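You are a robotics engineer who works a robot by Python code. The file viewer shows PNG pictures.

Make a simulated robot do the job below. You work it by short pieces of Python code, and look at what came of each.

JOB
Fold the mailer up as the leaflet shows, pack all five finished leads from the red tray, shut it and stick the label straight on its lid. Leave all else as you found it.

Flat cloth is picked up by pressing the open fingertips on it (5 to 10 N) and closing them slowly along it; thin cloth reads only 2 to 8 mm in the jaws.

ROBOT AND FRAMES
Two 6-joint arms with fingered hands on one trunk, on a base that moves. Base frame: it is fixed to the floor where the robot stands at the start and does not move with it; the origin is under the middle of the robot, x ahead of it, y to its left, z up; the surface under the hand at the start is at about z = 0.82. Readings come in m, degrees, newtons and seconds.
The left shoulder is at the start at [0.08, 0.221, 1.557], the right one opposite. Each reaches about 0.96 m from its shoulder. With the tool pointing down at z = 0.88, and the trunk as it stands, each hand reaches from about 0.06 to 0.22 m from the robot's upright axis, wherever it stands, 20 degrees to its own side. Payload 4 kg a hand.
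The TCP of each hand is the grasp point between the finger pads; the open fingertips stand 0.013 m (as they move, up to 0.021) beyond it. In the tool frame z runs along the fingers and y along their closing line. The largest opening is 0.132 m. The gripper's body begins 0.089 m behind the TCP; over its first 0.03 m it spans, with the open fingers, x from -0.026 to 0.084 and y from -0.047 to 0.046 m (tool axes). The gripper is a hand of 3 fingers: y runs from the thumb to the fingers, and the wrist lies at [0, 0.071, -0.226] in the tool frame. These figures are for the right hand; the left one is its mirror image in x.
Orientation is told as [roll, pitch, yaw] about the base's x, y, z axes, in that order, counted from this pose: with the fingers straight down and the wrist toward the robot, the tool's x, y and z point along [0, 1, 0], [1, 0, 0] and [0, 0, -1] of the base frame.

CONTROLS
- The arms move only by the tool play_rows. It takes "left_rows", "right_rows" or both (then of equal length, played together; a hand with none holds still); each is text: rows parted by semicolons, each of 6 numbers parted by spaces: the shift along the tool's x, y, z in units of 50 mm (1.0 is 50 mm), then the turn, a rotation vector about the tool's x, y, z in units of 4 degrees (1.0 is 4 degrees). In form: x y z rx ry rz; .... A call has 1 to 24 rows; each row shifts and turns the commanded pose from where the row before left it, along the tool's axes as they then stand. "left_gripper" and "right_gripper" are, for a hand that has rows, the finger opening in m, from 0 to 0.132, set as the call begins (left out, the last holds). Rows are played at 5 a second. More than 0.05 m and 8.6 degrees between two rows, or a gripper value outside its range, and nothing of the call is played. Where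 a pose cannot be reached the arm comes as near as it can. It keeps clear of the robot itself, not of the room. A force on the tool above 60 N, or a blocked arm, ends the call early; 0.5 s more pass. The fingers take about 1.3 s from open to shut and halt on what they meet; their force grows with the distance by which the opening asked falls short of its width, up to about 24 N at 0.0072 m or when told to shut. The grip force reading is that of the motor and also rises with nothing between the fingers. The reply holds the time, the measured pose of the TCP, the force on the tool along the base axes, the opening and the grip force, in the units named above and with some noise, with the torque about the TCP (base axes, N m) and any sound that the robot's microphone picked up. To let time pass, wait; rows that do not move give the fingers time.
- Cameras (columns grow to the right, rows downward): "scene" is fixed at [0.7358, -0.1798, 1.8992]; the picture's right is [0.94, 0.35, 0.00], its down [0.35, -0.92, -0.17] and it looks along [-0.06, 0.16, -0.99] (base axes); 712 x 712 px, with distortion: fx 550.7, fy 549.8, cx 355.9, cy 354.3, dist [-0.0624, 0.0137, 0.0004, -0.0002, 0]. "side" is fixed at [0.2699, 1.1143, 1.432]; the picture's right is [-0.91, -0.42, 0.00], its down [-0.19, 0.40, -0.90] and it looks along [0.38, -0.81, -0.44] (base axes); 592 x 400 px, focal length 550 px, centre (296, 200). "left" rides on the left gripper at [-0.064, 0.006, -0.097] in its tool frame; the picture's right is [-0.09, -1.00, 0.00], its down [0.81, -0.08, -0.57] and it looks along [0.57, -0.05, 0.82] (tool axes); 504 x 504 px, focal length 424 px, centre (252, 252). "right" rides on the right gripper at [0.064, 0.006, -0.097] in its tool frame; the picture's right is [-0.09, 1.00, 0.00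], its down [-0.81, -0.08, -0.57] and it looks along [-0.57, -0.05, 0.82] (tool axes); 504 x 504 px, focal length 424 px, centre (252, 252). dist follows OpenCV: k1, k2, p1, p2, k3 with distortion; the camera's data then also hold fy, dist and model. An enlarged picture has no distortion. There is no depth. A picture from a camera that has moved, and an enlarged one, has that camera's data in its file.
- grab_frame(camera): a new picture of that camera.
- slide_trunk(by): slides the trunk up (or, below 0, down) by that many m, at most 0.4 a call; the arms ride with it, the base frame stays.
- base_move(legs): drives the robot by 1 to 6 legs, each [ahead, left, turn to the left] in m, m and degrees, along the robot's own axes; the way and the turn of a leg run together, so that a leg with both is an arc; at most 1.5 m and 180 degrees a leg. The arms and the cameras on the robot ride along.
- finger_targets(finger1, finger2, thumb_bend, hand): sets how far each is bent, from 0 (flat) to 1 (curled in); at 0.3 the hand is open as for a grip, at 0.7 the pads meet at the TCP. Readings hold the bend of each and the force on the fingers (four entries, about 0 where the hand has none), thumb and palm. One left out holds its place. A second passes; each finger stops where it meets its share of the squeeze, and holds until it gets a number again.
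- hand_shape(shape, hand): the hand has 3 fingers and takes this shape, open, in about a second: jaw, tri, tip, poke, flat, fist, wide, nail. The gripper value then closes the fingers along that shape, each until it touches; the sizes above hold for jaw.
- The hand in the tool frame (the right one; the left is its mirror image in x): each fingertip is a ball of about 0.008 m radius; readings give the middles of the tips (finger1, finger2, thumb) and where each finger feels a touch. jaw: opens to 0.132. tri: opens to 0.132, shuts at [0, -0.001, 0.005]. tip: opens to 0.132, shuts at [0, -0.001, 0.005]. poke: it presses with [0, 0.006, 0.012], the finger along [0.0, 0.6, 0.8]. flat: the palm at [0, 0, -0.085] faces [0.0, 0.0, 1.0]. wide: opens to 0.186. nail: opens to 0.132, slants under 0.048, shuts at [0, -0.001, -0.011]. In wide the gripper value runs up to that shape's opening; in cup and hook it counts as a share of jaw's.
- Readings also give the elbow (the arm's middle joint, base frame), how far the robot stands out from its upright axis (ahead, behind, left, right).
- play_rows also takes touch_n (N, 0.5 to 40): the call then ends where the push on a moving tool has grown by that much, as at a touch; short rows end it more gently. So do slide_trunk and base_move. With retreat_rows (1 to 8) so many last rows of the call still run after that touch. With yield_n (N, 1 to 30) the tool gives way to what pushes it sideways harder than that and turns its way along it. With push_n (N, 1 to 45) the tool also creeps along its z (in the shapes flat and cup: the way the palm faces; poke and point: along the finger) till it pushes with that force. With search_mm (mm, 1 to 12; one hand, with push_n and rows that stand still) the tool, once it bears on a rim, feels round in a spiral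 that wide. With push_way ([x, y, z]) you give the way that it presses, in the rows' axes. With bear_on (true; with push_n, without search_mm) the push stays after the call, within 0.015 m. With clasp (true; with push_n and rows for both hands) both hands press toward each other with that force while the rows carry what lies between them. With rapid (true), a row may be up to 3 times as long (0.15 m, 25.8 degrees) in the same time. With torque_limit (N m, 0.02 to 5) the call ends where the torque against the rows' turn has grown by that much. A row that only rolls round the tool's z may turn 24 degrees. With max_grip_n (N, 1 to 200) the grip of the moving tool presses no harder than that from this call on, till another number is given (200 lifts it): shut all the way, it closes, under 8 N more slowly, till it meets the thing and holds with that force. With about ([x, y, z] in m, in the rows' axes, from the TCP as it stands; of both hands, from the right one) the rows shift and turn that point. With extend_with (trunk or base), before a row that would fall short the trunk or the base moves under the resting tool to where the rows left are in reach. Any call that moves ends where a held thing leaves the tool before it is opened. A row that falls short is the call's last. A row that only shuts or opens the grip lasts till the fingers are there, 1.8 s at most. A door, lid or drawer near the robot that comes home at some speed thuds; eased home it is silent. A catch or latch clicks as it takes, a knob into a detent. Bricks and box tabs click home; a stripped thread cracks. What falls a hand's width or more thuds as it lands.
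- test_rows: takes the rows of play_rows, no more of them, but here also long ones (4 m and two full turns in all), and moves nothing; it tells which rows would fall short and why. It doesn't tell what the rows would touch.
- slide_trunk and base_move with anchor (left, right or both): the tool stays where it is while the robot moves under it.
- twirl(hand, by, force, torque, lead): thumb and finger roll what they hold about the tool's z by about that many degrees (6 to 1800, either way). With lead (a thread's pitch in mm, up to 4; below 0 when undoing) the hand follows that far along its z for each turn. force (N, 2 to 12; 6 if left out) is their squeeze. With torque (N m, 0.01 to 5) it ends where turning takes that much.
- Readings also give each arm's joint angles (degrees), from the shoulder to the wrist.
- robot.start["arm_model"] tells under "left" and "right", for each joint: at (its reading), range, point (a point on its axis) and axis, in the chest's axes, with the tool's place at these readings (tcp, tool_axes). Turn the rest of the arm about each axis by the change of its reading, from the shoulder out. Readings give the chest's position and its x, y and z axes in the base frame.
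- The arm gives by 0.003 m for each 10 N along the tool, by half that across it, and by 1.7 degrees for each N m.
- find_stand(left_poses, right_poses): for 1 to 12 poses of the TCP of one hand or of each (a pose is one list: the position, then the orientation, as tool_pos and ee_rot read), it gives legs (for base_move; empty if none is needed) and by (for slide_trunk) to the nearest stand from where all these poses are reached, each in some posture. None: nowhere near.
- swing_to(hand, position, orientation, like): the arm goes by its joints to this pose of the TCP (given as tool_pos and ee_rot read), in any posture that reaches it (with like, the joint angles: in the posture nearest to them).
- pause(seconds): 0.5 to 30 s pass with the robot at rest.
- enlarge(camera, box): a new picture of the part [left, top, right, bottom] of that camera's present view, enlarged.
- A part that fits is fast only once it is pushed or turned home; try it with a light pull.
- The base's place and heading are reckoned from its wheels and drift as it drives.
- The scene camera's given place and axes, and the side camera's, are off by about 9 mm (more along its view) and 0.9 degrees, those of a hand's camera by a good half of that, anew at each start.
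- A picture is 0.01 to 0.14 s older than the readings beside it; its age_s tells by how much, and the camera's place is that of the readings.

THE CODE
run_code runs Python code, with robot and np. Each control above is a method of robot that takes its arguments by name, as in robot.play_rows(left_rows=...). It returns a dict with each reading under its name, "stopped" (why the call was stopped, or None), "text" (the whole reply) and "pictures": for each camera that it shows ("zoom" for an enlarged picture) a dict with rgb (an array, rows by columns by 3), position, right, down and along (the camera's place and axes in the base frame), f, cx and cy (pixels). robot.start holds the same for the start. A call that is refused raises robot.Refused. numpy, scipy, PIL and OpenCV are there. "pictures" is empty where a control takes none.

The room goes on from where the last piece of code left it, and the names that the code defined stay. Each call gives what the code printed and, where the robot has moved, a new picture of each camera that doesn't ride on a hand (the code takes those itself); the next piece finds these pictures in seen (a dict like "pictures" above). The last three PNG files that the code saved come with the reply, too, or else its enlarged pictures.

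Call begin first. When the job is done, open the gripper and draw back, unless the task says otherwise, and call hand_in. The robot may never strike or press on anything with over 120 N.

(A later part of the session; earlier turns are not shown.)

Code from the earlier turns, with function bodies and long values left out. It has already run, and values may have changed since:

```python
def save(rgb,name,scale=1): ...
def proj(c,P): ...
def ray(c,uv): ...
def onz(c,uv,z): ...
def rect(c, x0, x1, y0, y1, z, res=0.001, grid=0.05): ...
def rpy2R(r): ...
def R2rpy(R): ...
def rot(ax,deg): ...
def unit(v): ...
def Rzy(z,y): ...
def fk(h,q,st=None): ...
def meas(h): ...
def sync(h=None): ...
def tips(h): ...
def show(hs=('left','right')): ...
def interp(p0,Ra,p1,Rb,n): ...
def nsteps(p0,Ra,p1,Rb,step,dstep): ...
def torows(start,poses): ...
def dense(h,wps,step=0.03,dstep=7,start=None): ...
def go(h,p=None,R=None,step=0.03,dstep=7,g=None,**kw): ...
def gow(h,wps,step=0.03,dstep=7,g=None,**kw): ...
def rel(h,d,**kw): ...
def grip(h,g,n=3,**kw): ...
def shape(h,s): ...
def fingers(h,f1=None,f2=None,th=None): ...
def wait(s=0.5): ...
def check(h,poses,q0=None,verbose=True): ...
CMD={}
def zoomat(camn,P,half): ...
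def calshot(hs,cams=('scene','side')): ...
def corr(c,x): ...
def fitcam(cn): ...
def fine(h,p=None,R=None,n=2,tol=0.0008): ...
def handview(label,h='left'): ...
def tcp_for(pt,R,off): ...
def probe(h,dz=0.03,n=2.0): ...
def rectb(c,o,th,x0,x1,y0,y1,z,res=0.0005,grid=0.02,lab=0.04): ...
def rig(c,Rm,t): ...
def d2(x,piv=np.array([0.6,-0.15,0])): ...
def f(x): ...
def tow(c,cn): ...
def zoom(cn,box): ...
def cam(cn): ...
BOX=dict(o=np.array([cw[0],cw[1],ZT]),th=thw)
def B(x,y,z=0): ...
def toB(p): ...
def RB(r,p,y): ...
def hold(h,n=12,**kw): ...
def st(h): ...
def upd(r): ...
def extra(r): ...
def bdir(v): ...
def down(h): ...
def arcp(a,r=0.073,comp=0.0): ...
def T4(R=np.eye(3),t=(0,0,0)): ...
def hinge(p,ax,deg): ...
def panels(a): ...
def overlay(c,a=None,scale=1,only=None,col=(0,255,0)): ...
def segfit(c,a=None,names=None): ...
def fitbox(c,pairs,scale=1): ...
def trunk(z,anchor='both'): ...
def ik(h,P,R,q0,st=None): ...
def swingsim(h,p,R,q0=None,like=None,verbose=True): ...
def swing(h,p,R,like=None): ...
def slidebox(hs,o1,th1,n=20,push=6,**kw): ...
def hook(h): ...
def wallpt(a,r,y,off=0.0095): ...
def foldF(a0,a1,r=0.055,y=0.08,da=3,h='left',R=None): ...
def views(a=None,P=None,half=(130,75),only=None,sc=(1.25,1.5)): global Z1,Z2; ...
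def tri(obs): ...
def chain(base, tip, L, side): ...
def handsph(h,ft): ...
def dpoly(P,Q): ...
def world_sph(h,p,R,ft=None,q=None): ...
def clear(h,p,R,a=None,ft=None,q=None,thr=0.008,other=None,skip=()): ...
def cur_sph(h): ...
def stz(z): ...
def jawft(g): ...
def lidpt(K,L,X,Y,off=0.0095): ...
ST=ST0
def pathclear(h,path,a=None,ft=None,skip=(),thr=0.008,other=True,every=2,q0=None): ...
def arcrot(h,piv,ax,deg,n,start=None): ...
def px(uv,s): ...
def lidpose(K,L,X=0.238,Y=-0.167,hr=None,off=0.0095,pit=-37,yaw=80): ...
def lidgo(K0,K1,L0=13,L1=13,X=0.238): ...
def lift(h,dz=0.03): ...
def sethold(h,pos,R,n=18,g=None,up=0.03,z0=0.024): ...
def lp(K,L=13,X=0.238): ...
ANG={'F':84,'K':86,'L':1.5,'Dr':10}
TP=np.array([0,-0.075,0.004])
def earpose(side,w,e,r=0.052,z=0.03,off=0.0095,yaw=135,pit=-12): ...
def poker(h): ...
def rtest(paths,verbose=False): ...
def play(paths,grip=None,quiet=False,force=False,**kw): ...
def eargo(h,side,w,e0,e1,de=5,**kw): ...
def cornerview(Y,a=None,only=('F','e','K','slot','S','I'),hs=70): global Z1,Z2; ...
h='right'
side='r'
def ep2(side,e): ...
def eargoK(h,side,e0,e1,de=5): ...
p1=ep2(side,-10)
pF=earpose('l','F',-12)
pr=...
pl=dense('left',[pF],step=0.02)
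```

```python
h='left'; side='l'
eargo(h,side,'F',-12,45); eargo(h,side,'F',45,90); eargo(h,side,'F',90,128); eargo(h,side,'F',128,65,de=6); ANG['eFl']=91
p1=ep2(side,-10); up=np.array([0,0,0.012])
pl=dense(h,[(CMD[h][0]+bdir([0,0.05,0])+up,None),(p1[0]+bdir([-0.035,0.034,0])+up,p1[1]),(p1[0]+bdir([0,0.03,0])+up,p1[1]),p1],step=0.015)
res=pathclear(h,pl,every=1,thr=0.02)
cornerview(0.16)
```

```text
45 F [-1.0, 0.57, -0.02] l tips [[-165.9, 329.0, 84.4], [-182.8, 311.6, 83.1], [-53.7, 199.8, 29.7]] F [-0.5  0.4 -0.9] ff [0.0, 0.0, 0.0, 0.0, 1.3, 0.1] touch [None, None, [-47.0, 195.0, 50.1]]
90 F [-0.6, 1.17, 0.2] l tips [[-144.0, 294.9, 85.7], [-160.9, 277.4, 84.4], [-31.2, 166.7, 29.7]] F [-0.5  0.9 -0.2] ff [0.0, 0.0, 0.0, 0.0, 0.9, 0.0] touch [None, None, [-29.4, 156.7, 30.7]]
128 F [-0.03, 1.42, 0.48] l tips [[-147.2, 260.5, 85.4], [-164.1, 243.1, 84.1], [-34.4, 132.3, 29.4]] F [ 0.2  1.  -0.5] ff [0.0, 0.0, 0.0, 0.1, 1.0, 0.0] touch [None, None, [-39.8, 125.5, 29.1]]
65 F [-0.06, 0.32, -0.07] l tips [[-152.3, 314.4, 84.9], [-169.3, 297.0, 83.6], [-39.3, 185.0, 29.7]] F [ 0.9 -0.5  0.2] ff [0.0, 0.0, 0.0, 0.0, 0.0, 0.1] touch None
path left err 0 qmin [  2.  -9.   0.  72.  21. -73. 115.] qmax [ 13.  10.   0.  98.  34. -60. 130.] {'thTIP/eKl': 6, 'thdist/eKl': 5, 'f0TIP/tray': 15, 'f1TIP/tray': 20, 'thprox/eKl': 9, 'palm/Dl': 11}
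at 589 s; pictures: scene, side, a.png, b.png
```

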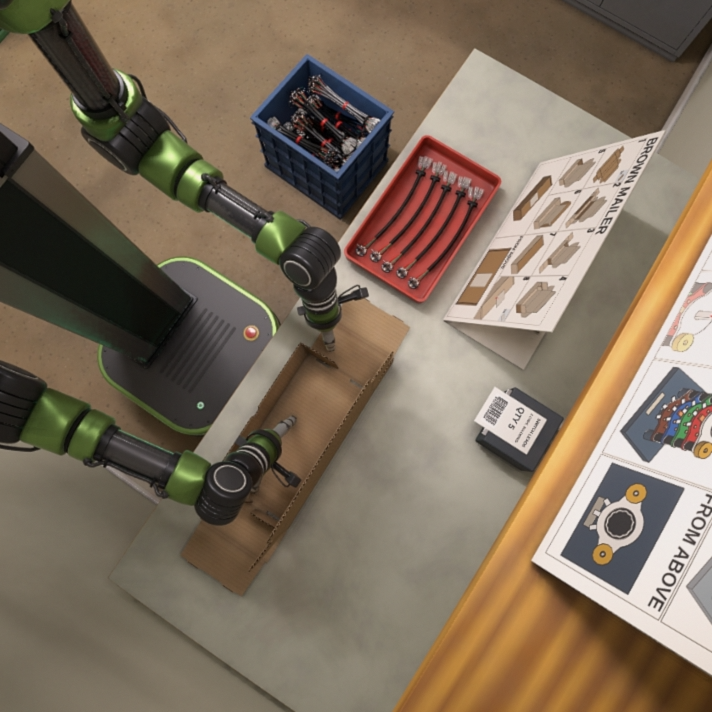

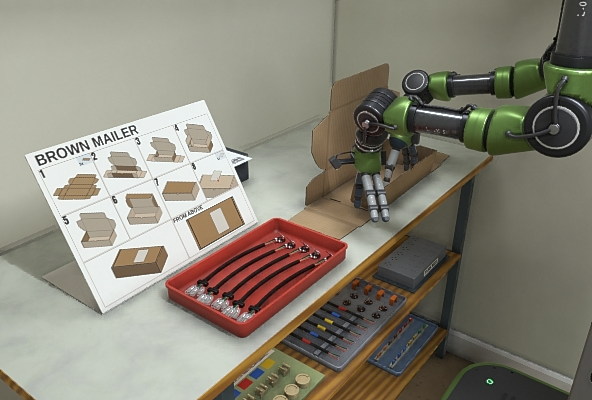

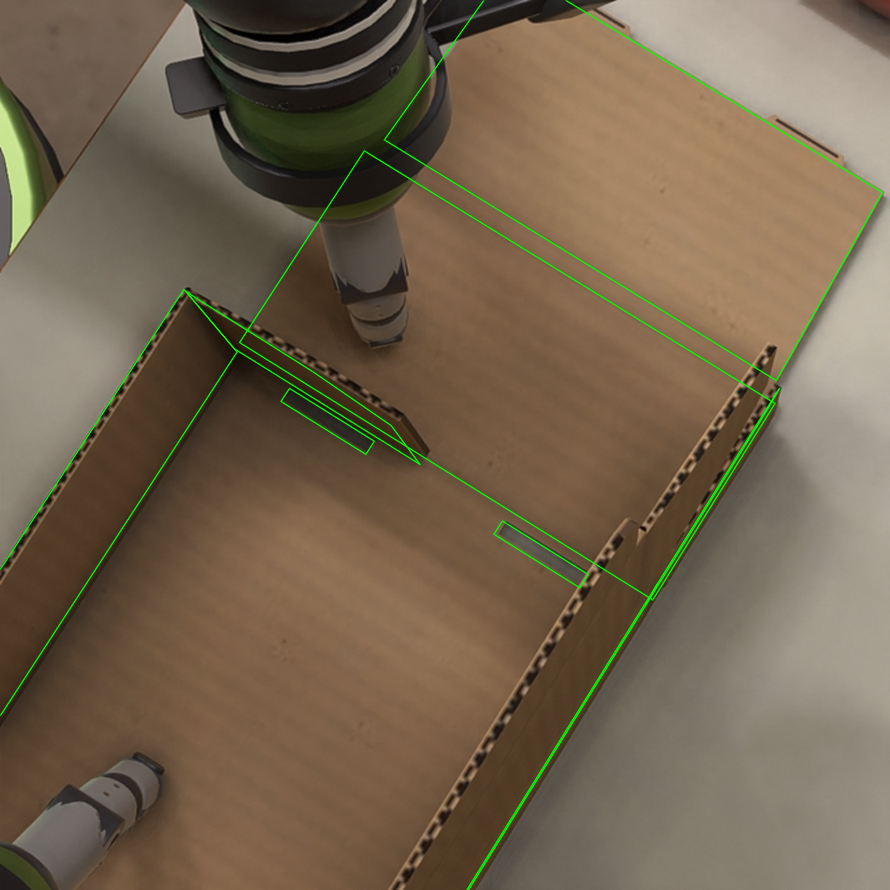

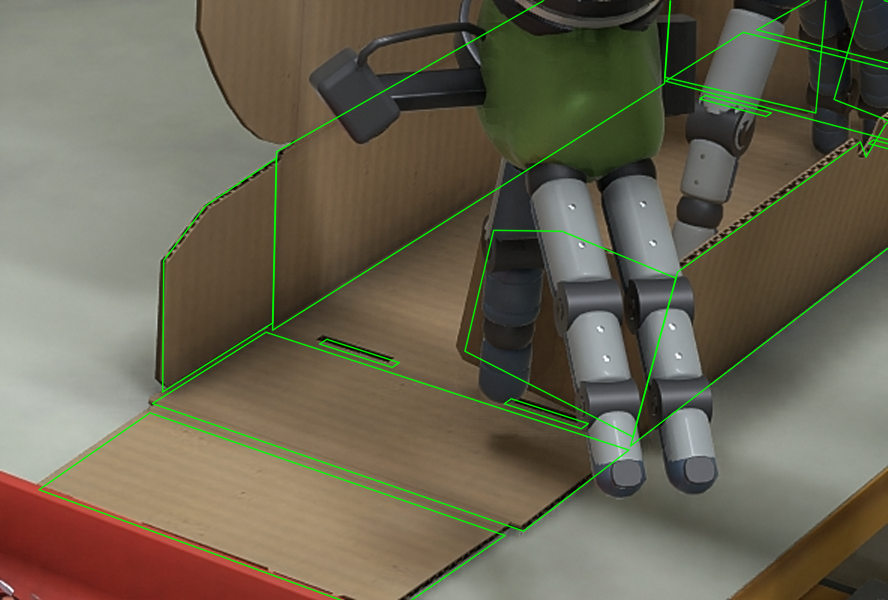

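```python
ANG.update(eFl=89,F=82)
play({h:pl}); st(h)
eargoK(h,side,-10,45); eargoK(h,side,45,90); eargoK(h,side,90,130); eargoK(h,side,130,65); wait(1)
ANG['eKl']=91
gow('left',[(CMD['left'][0]+bdir([-0.04,0.03,0.01]),None),(CMD['left'][0]+bdir([-0.10,0.03,0.10]),None)],step=0.02)
cornerview(0.16)
```

```text
l tips [[-15.6, 344.7, 53.9], [-32.4, 327.1, 52.7], [102.3, 210.4, 28.7]] F [-1.1  0.4  0.9] ff [0.0, 0.0, 0.1, 0.0, 0.1, 0.0] touch None
45 F [0.64, 1.04, -0.28] l tips [[-67.8, 329.2, 76.1], [-84.6, 311.6, 74.9], [47.6, 198.8, 28.5]] F [0.4 0.7 0.6] ff [0.0, 0.0, 0.0, 0.0, 1.1, 0.1] touch [None, None, [37.2, 194.1, 55.0]]
90 F [0.5, 1.04, -0.03] l tips [[-90.6, 293.2, 85.3], [-107.4, 275.6, 84.0], [22.8, 165.2, 30.4]] F [1.  0.6 0.3] ff [0.0, 0.0, 0.0, 0.0, 1.1, 0.0] touch [None, None, [25.6, 155.8, 31.7]]
130 F [-0.74, 0.44, -0.09] l tips [[-84.1, 258.3, 85.1], [-100.9, 240.8, 83.8], [29.1, 130.1, 30.2]] F [-1.9  0.7 -0.6] ff [0.1, 0.1, 0.0, 0.0, 0.9, 0.1] touch [None, None, [31.8, 120.7, 29.8]]
65 F [-0.01, 0.04, 0.01] l tips [[-79.1, 314.4, 83.3], [-95.9, 296.9, 82.0], [34.4, 184.9, 28.7]] F [ 0.9  0.4 -0.2] ff [0.0, 0.0, 0.0, 0.1, 0.1, 0.0] touch None
at 608 s; pictures: scene, side, a.png, b.png
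```

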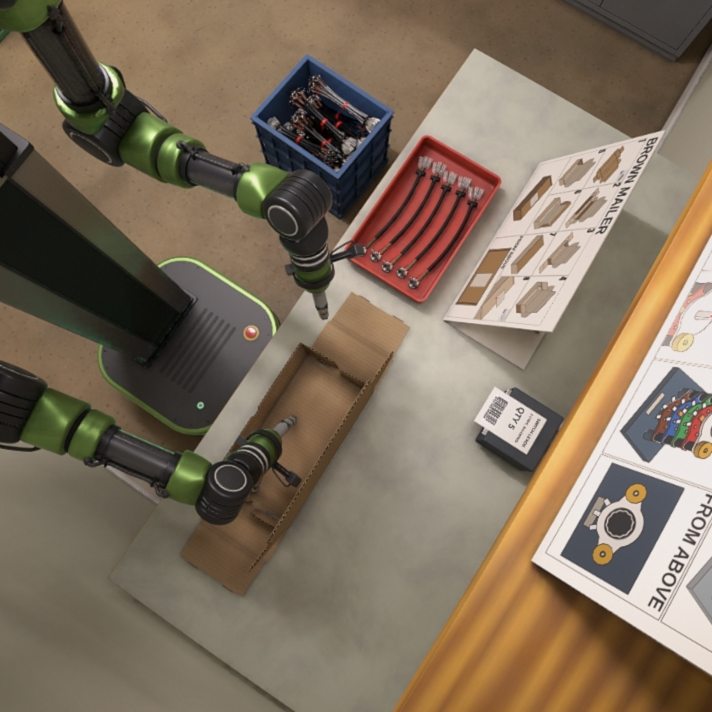

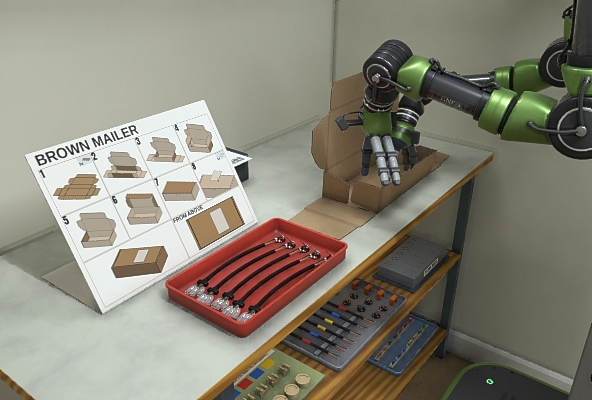

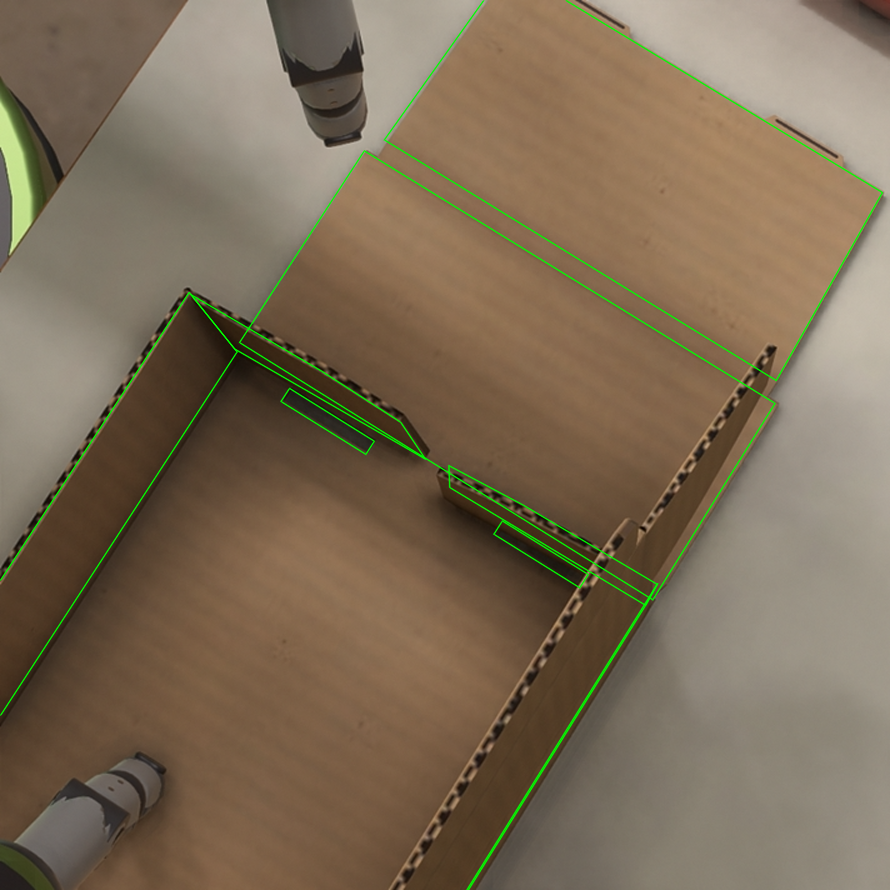

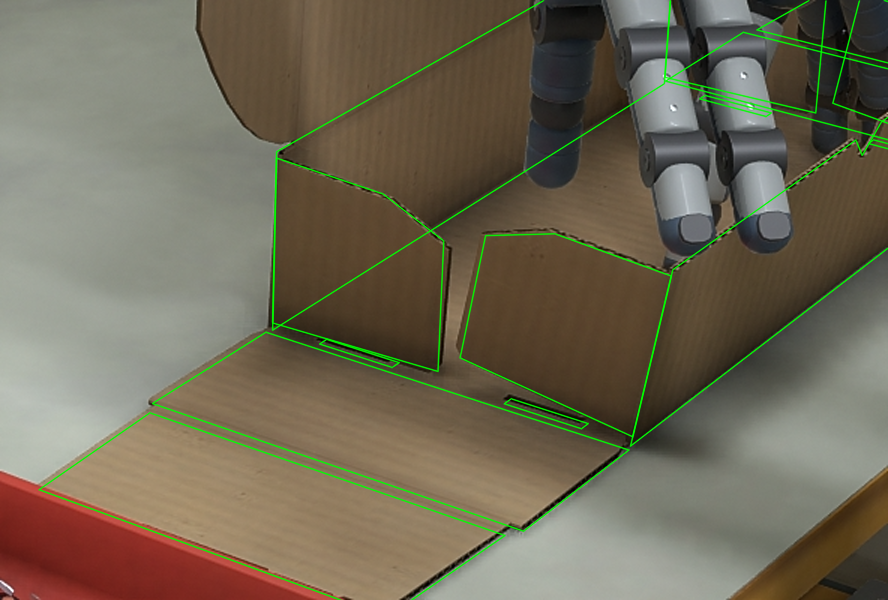

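```python
ANG['eKl']=93
def lidin(K,X=0.23,Y=0.11): 
    R=RB(0,-12,135); return tcp_for(lidpt(K,0,X,Y,off=-0.0095),R,TP),R
for K in(89,75,62): print(K,clear('left',*lidin(K),{**ANG,'K':K,'L':0},other=cur_sph('right')))
pl=dense('left',[lidin(103)],step=0.02); pathclear('left',pl); play({'left':pl})
play({'left':[lidin(K) for K in np.linspace(103,64,14)]+[lidin(64)]*4}); st('left'); print(ST['left_mean force'])
play({'left':[lidin(K) for K in np.linspace(64,105,14)]}); wait(2)
gow('left',[(B(-0.08,0.26,0.14),None)])
views({**ANG,'K':83},P=B(0.03,0,0.08),half=(150,100),sc=(1.5,2))
```

```text
89 {'thdist/L': 3, 'thTIP/L': 0, 'palm/T': 6}
75 {'thdist/L': 6, 'thTIP/L': 0}
62 {'thTIP/L': 0}
path left err 0 qmin [-11. -11.   0. 103.  15. -85. 135.] qmax [  3.   4.   0. 116.  20. -83. 149.] {}
l tips [[20.9, 239.4, 198.8], [4.0, 222.0, 197.5], [132.9, 110.2, 144.1]] F [ 0.5 -0.5  0.6] ff [0.0, 0.0, 0.0, 0.0, 0.3, 0.0] touch [None, None, [142.7, 109.1, 137.8]]
[-0.41, -0.01, 0.13]
at 621 s; pictures: scene, side, a.png, b.png
```

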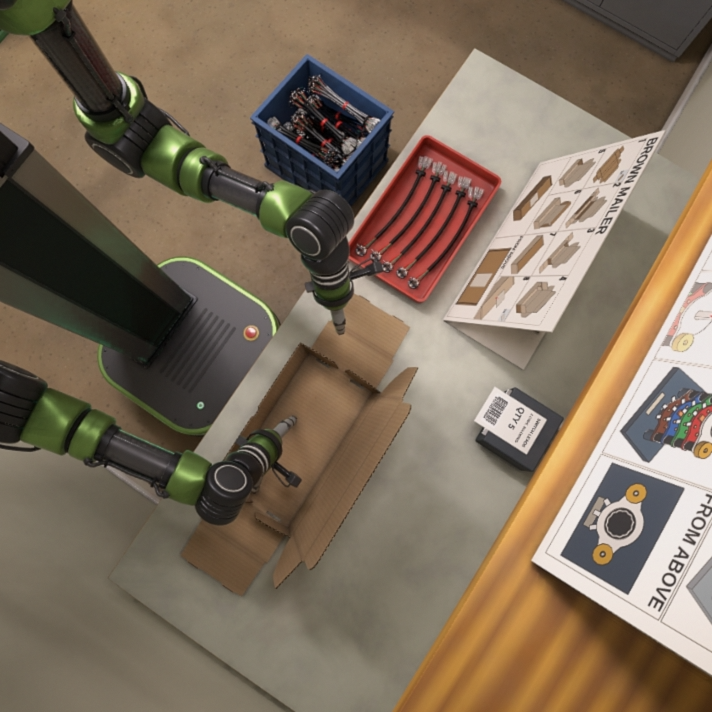

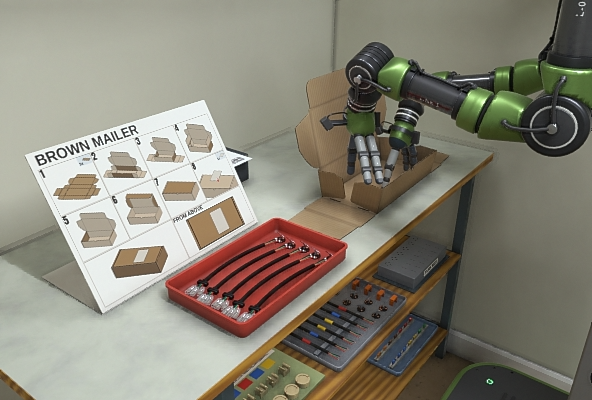

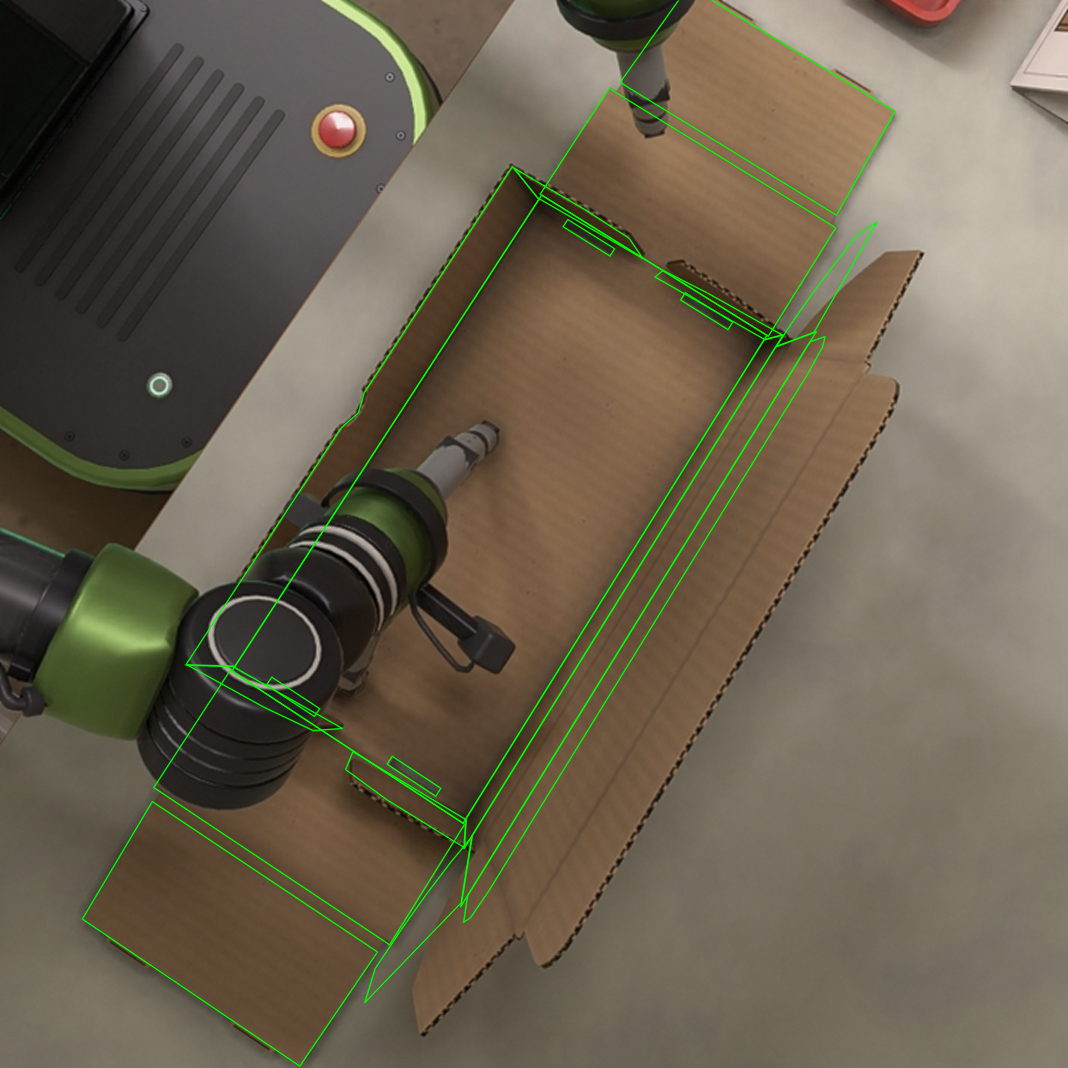

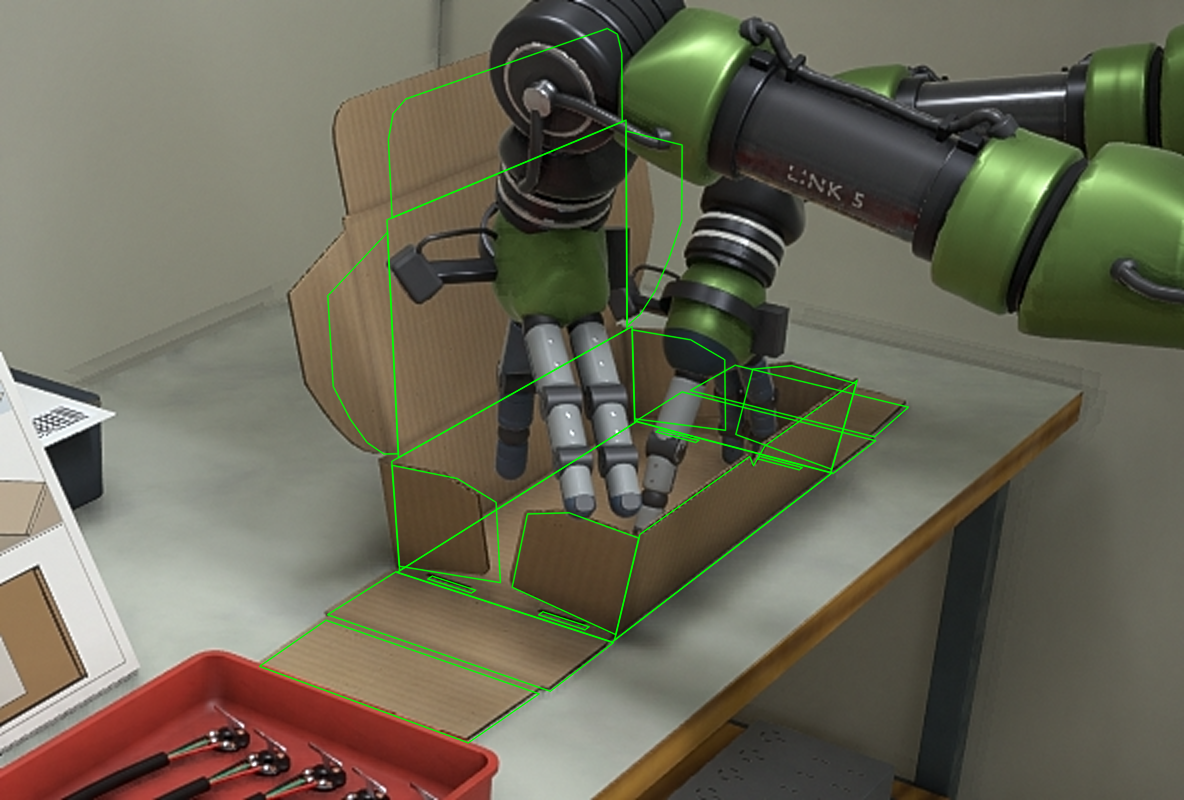

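```python
ANG.update(K=75,L=0)
def lidout(K,X=0.25,Y=0.198): 
    R=RB(0,-3,105); return tcp_for(lidpt(K,0,X,Y,off=0.0095),R,TP),R
for K in(75,90): print(K,clear('left',*lidout(K),{**ANG,'K':K},thr=0.02))
p1=lidout(69)
pl=dense('left',[(p1[0]+bdir([-0.07,0.04,0]),p1[1]),(p1[0]+bdir([0,0.035,0]),p1[1]),p1],step=0.02); res=pathclear('left',pl,thr=0.02)
assert all(v>5 for k,v in res.items() if 'Dl' not in k)
play({'left':pl})
play({'left':[lidout(K) for K in np.linspace(69,91,10)]+[lidout(91)]*4}); st('left')
za=overlay(zoomat('scene',B(0.03,0,0.08),150),{**ANG,'K':90},1.25)
play({'left':[lidout(K) for K in np.linspace(91,72,10)]}); rel('left',bdir([0,0.035,0])); wait(2)
gow('left',[(B(-0.03,0.27,0.16),None)])
views({**ANG,'K':83},P=B(0.03,0,0.08),half=(150,100),sc=(1.5,2))
```

```text
75 {'thprox/Dl': 17, 'thdist/Dl': -9, 'thTIP/Dl': 0}
90 {'thprox/Dl': 19, 'thdist/Dl': -3, 'thTIP/Dl': 0}
path left err 0 qmin [  5.  -5.   0.  70.  23. -97.  98.] qmax [ 13.  26.   0. 108.  37. -85. 129.] {'thdist/Dl': 7, 'thTIP/Dl': 15, 'thprox/Dl': 15}
l tips [[47.1, 372.0, 203.4], [23.7, 365.2, 202.2], [81.8, 196.4, 175.9]] F [ 0.1  0.8 -1.1] ff [0.0, 0.1, 0.0, 0.0, 0.3, 0.1] touch [None, None, [70.4, 202.1, 197.1]]
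at 635 s; pictures: scene, side, a.png, b.png
```

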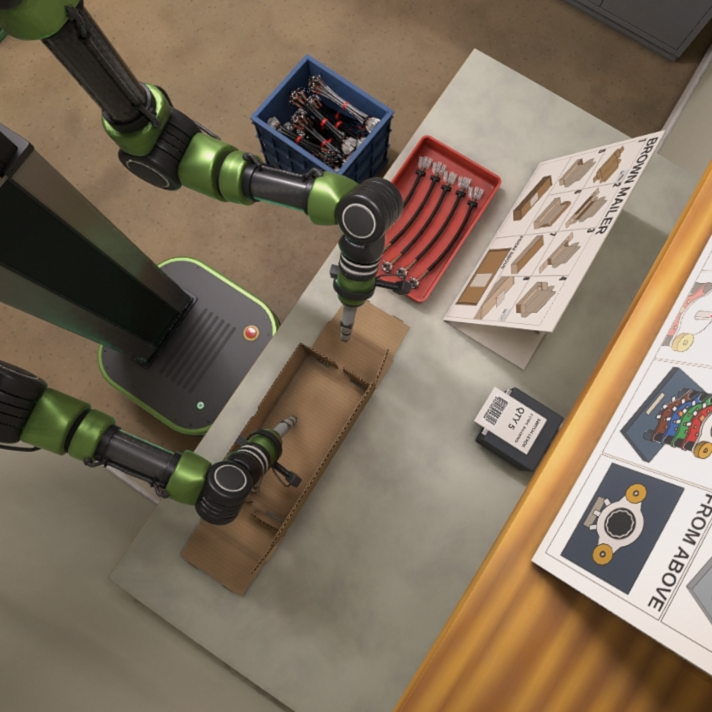

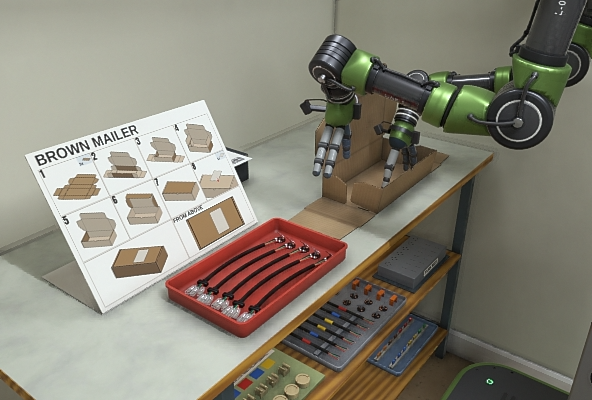

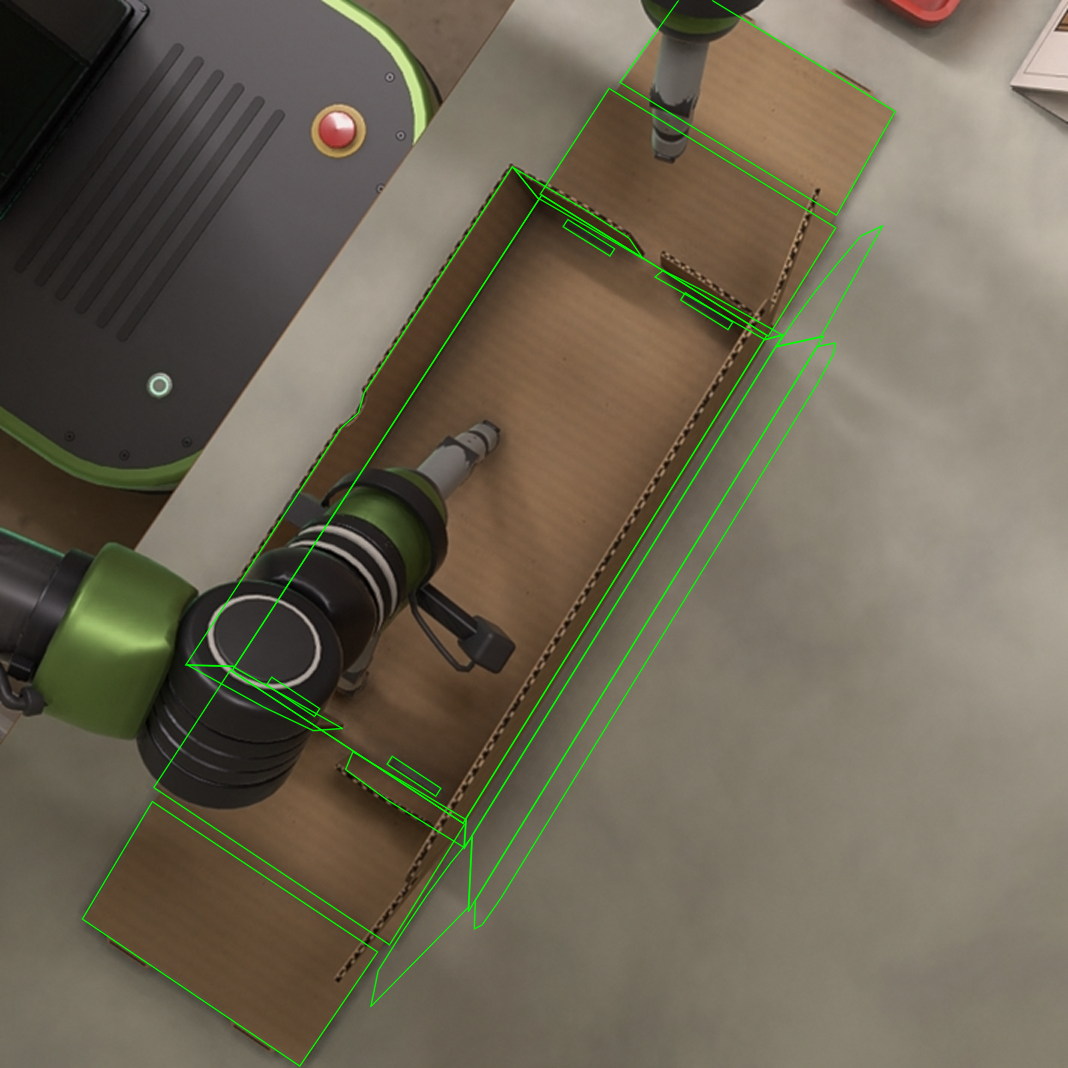

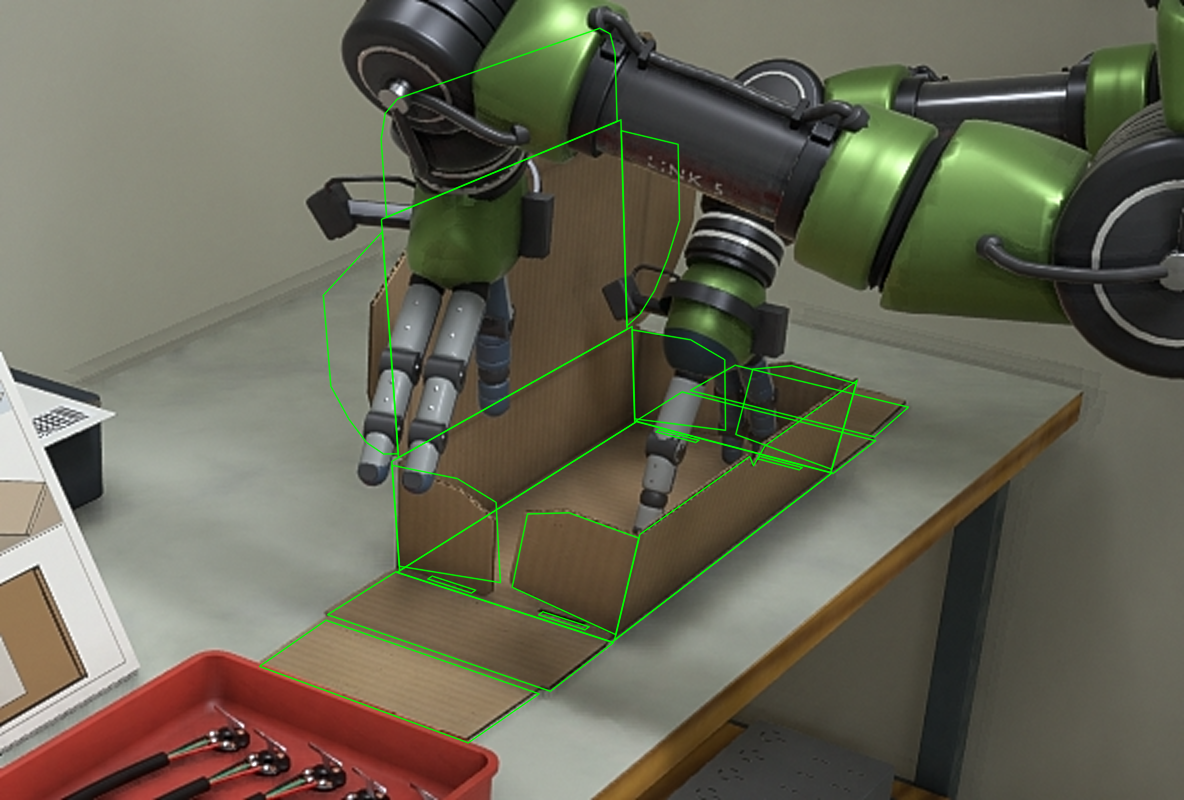

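```python
ANG.update(K=88,L=1,Dl=12,Dr=10,eKl=89)
def lidin(K,X=0.23,Y=0.10): 
    R=RB(0,-6,135); return tcp_for(lidpt(K,0,X,Y,off=-0.0095),R,TP),R
pl=dense('left',[lidin(105)],step=0.02); pathclear('left',pl); play({'left':pl}); fine('left')
play({'left':[lidin(K) for K in np.linspace(105,79.5,14)]+[lidin(79.5)]*4}); st('left')
play({'left':[lidin(K) for K in np.linspace(79.5,108,8)]})
# front wall nudge
R=RB(0,-6,135)
def fw(a): return tcp_for(wallpt(a,0.05,0.11),R,TP),R
pl=dense('left',[(fw(68)[0]+[0,0,0.07],R),fw(68)],step=0.02); pathclear('left',pl,a={**ANG,'K':81}); play({'left':pl}); fine('left')
play({'left':[fw(a) for a in np.linspace(68,92,12)]+[fw(92)]*4}); st('left')
play({'left':[fw(a) for a in np.linspace(92,68,6)]}); rel('left',[-0.01,0.10,0.08]); wait(1)
views({**ANG,'K':82,'F':86},P=B(0.03,0,0.08),half=(140,100),sc=(1.5,2))
```

```text
path left err 0 qmin [-11.  -1.   0. 105.  18. -94. 110.] qmax [  7.   0.   0. 106.  35. -77. 147.] {}
l tips [[-20.8, 232.0, 190.2], [-37.6, 214.5, 189.1], [95.5, 98.0, 153.8]] F [-0.4 -0.7  0.8] ff [0.0, 0.1, 0.0, 0.1, 0.0, 0.0] touch None
path left err 0 qmin [-14. -21.   0. 106.  17. -76. 144.] qmax [-11.  -4.   0. 119.  19. -57. 148.] {}
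l tips [[-198.7, 242.7, 89.1], [-215.6, 225.2, 88.0], [-84.5, 111.1, 50.1]] F [-2.8 -0.5 -0.7] ff [0.0, 0.1, 0.0, 0.0, 1.9, 0.0] touch [None, None, [-74.6, 107.9, 50.1]]
at 659 s; pictures: scene, side, a.png, b.png
```

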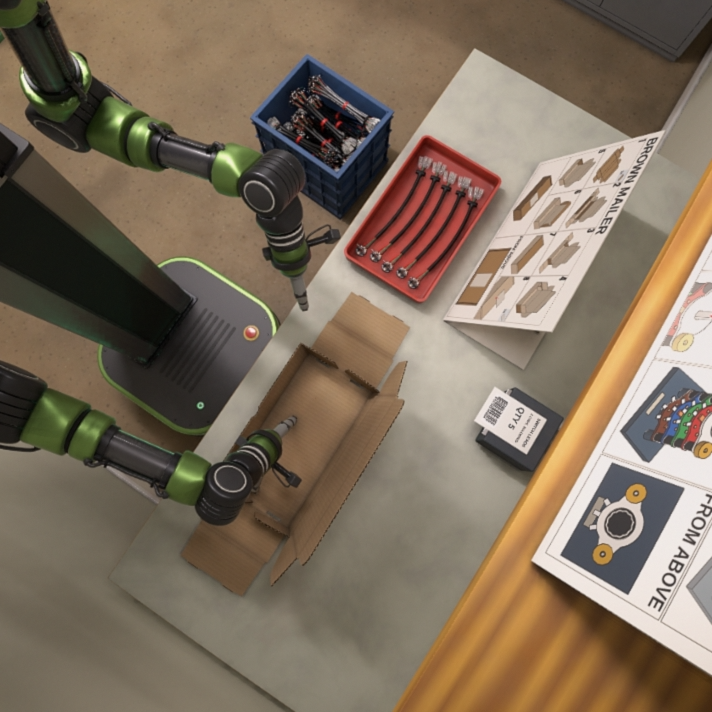

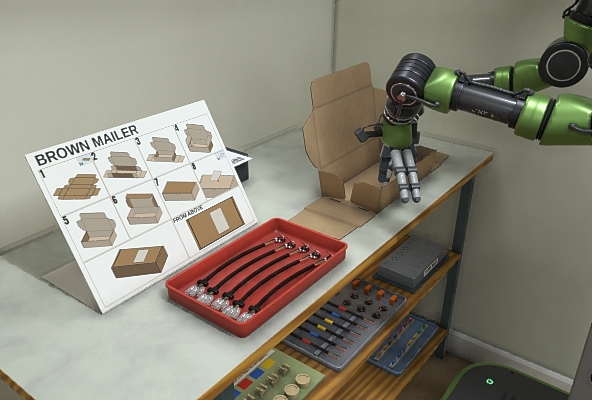

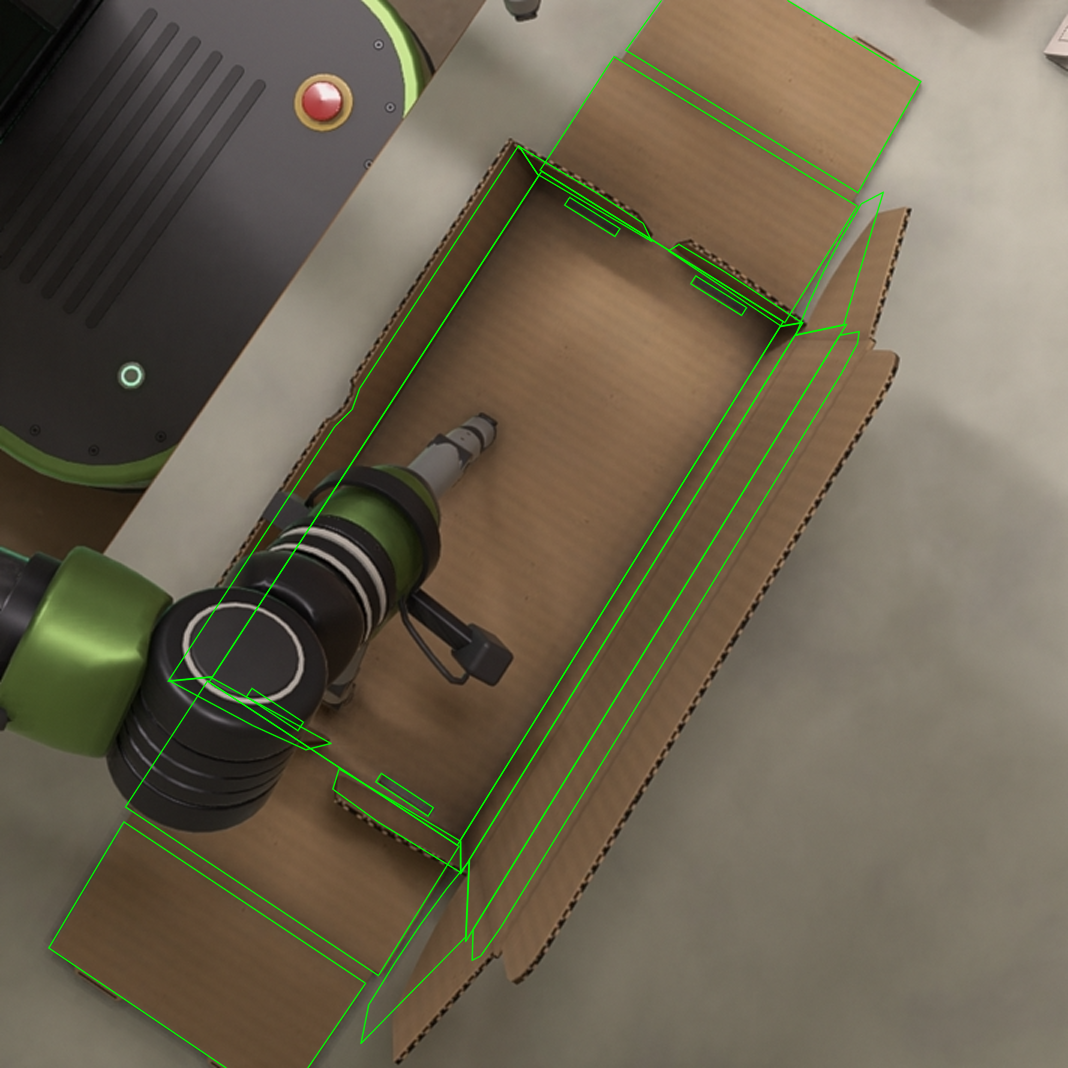

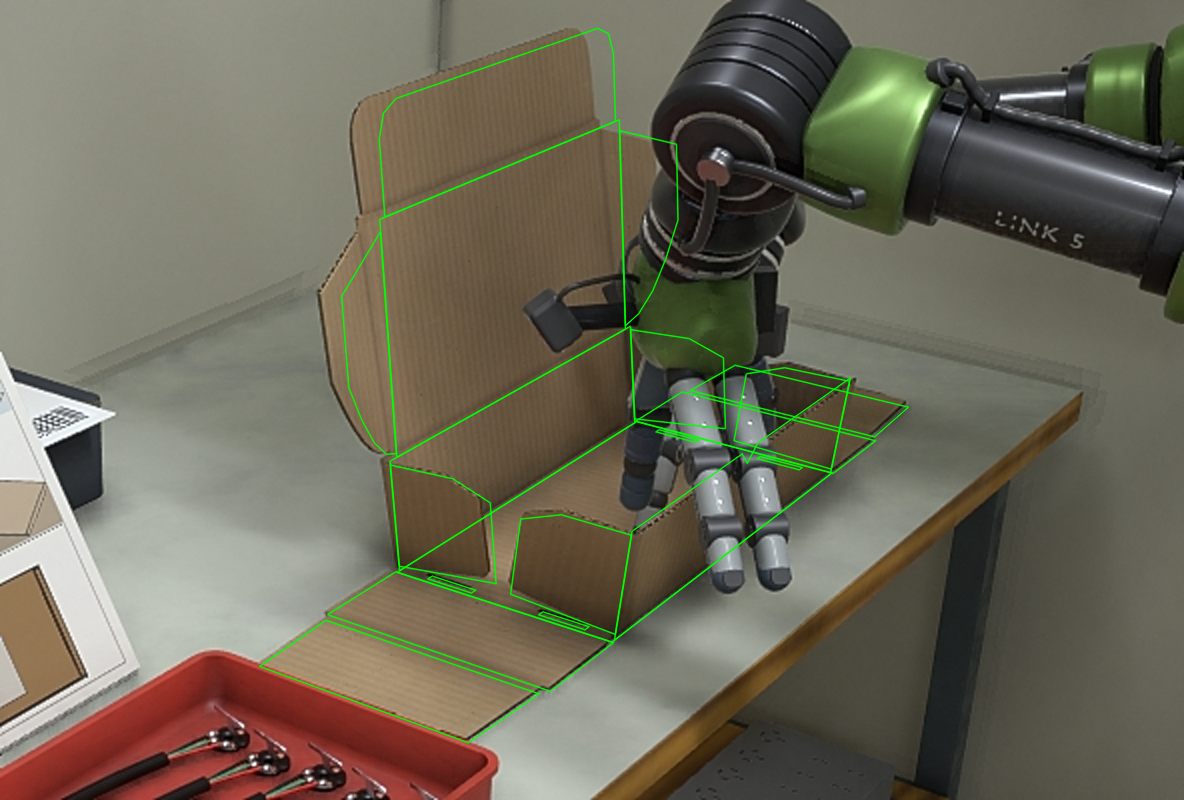

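```python
ANG.update(K=78,F=83,L=1)
sync('right'); play({'right':[CMD['right']]*6},push_n=7); st('right')
slidebox(['right'],BOX['o']+[0.0,-0.085,0],0.0,n=24,push=7)
BOX['o'][1]+=0.022; BOX['th']=0.3
sync('left')
wp=[(np.array([0.42,0.19,0.97]),rpy2R([0,-20,70])),(np.array([0.46,0.20,0.98]),rpy2R([0,-40,0])),(np.array([0.47,0.21,0.95]),rpy2R([0,-30,-88]))]
pl=dense('left',wp); pathclear('left',pl,thr=0.02); play({'left':pl}); hook('left')
views(P=B(0.03,0,0.04),half=(160,100),sc=(1.5,2))
```

```text
r tips [[-15.3, -128.4, 9.8], [-39.1, -126.2, 10.0], [-26.9, 19.9, 9.9]] F [ 0.6 -0.5  8. ] ff [2.8, 2.4, 0.1, 0.0, 2.9, 0.0] touch [[-14.9, -127.8, 3.1], [-39.0, -126.6, 3.1], [-26.7, 19.7, 3.5]]
r tips [[-14.9, -128.8, 10.4], [-39.2, -128.8, 10.1], [-27.6, 20.6, 11.7]] F [-0.7  2.7  8. ] ff [1.7, 3.8, 0.0, 0.0, 3.1, 0.0] touch [[-15.8, -128.3, 4.8], [-40.4, -130.2, 5.6], [-27.8, 19.7, 3.3]]
path left err 0 qmin [  -8.  -21.    0.   98.  -10. -110.  -96.] qmax [  8.   2.   0. 120.  27. -82. 122.] {}
[[-0.0122, 0.0965, -0.0094], [0.0119, 0.0981, -0.0089], [0.0003, -0.01, -0.0112]]
at 687 s; pictures: scene, side, a.png, b.png
```

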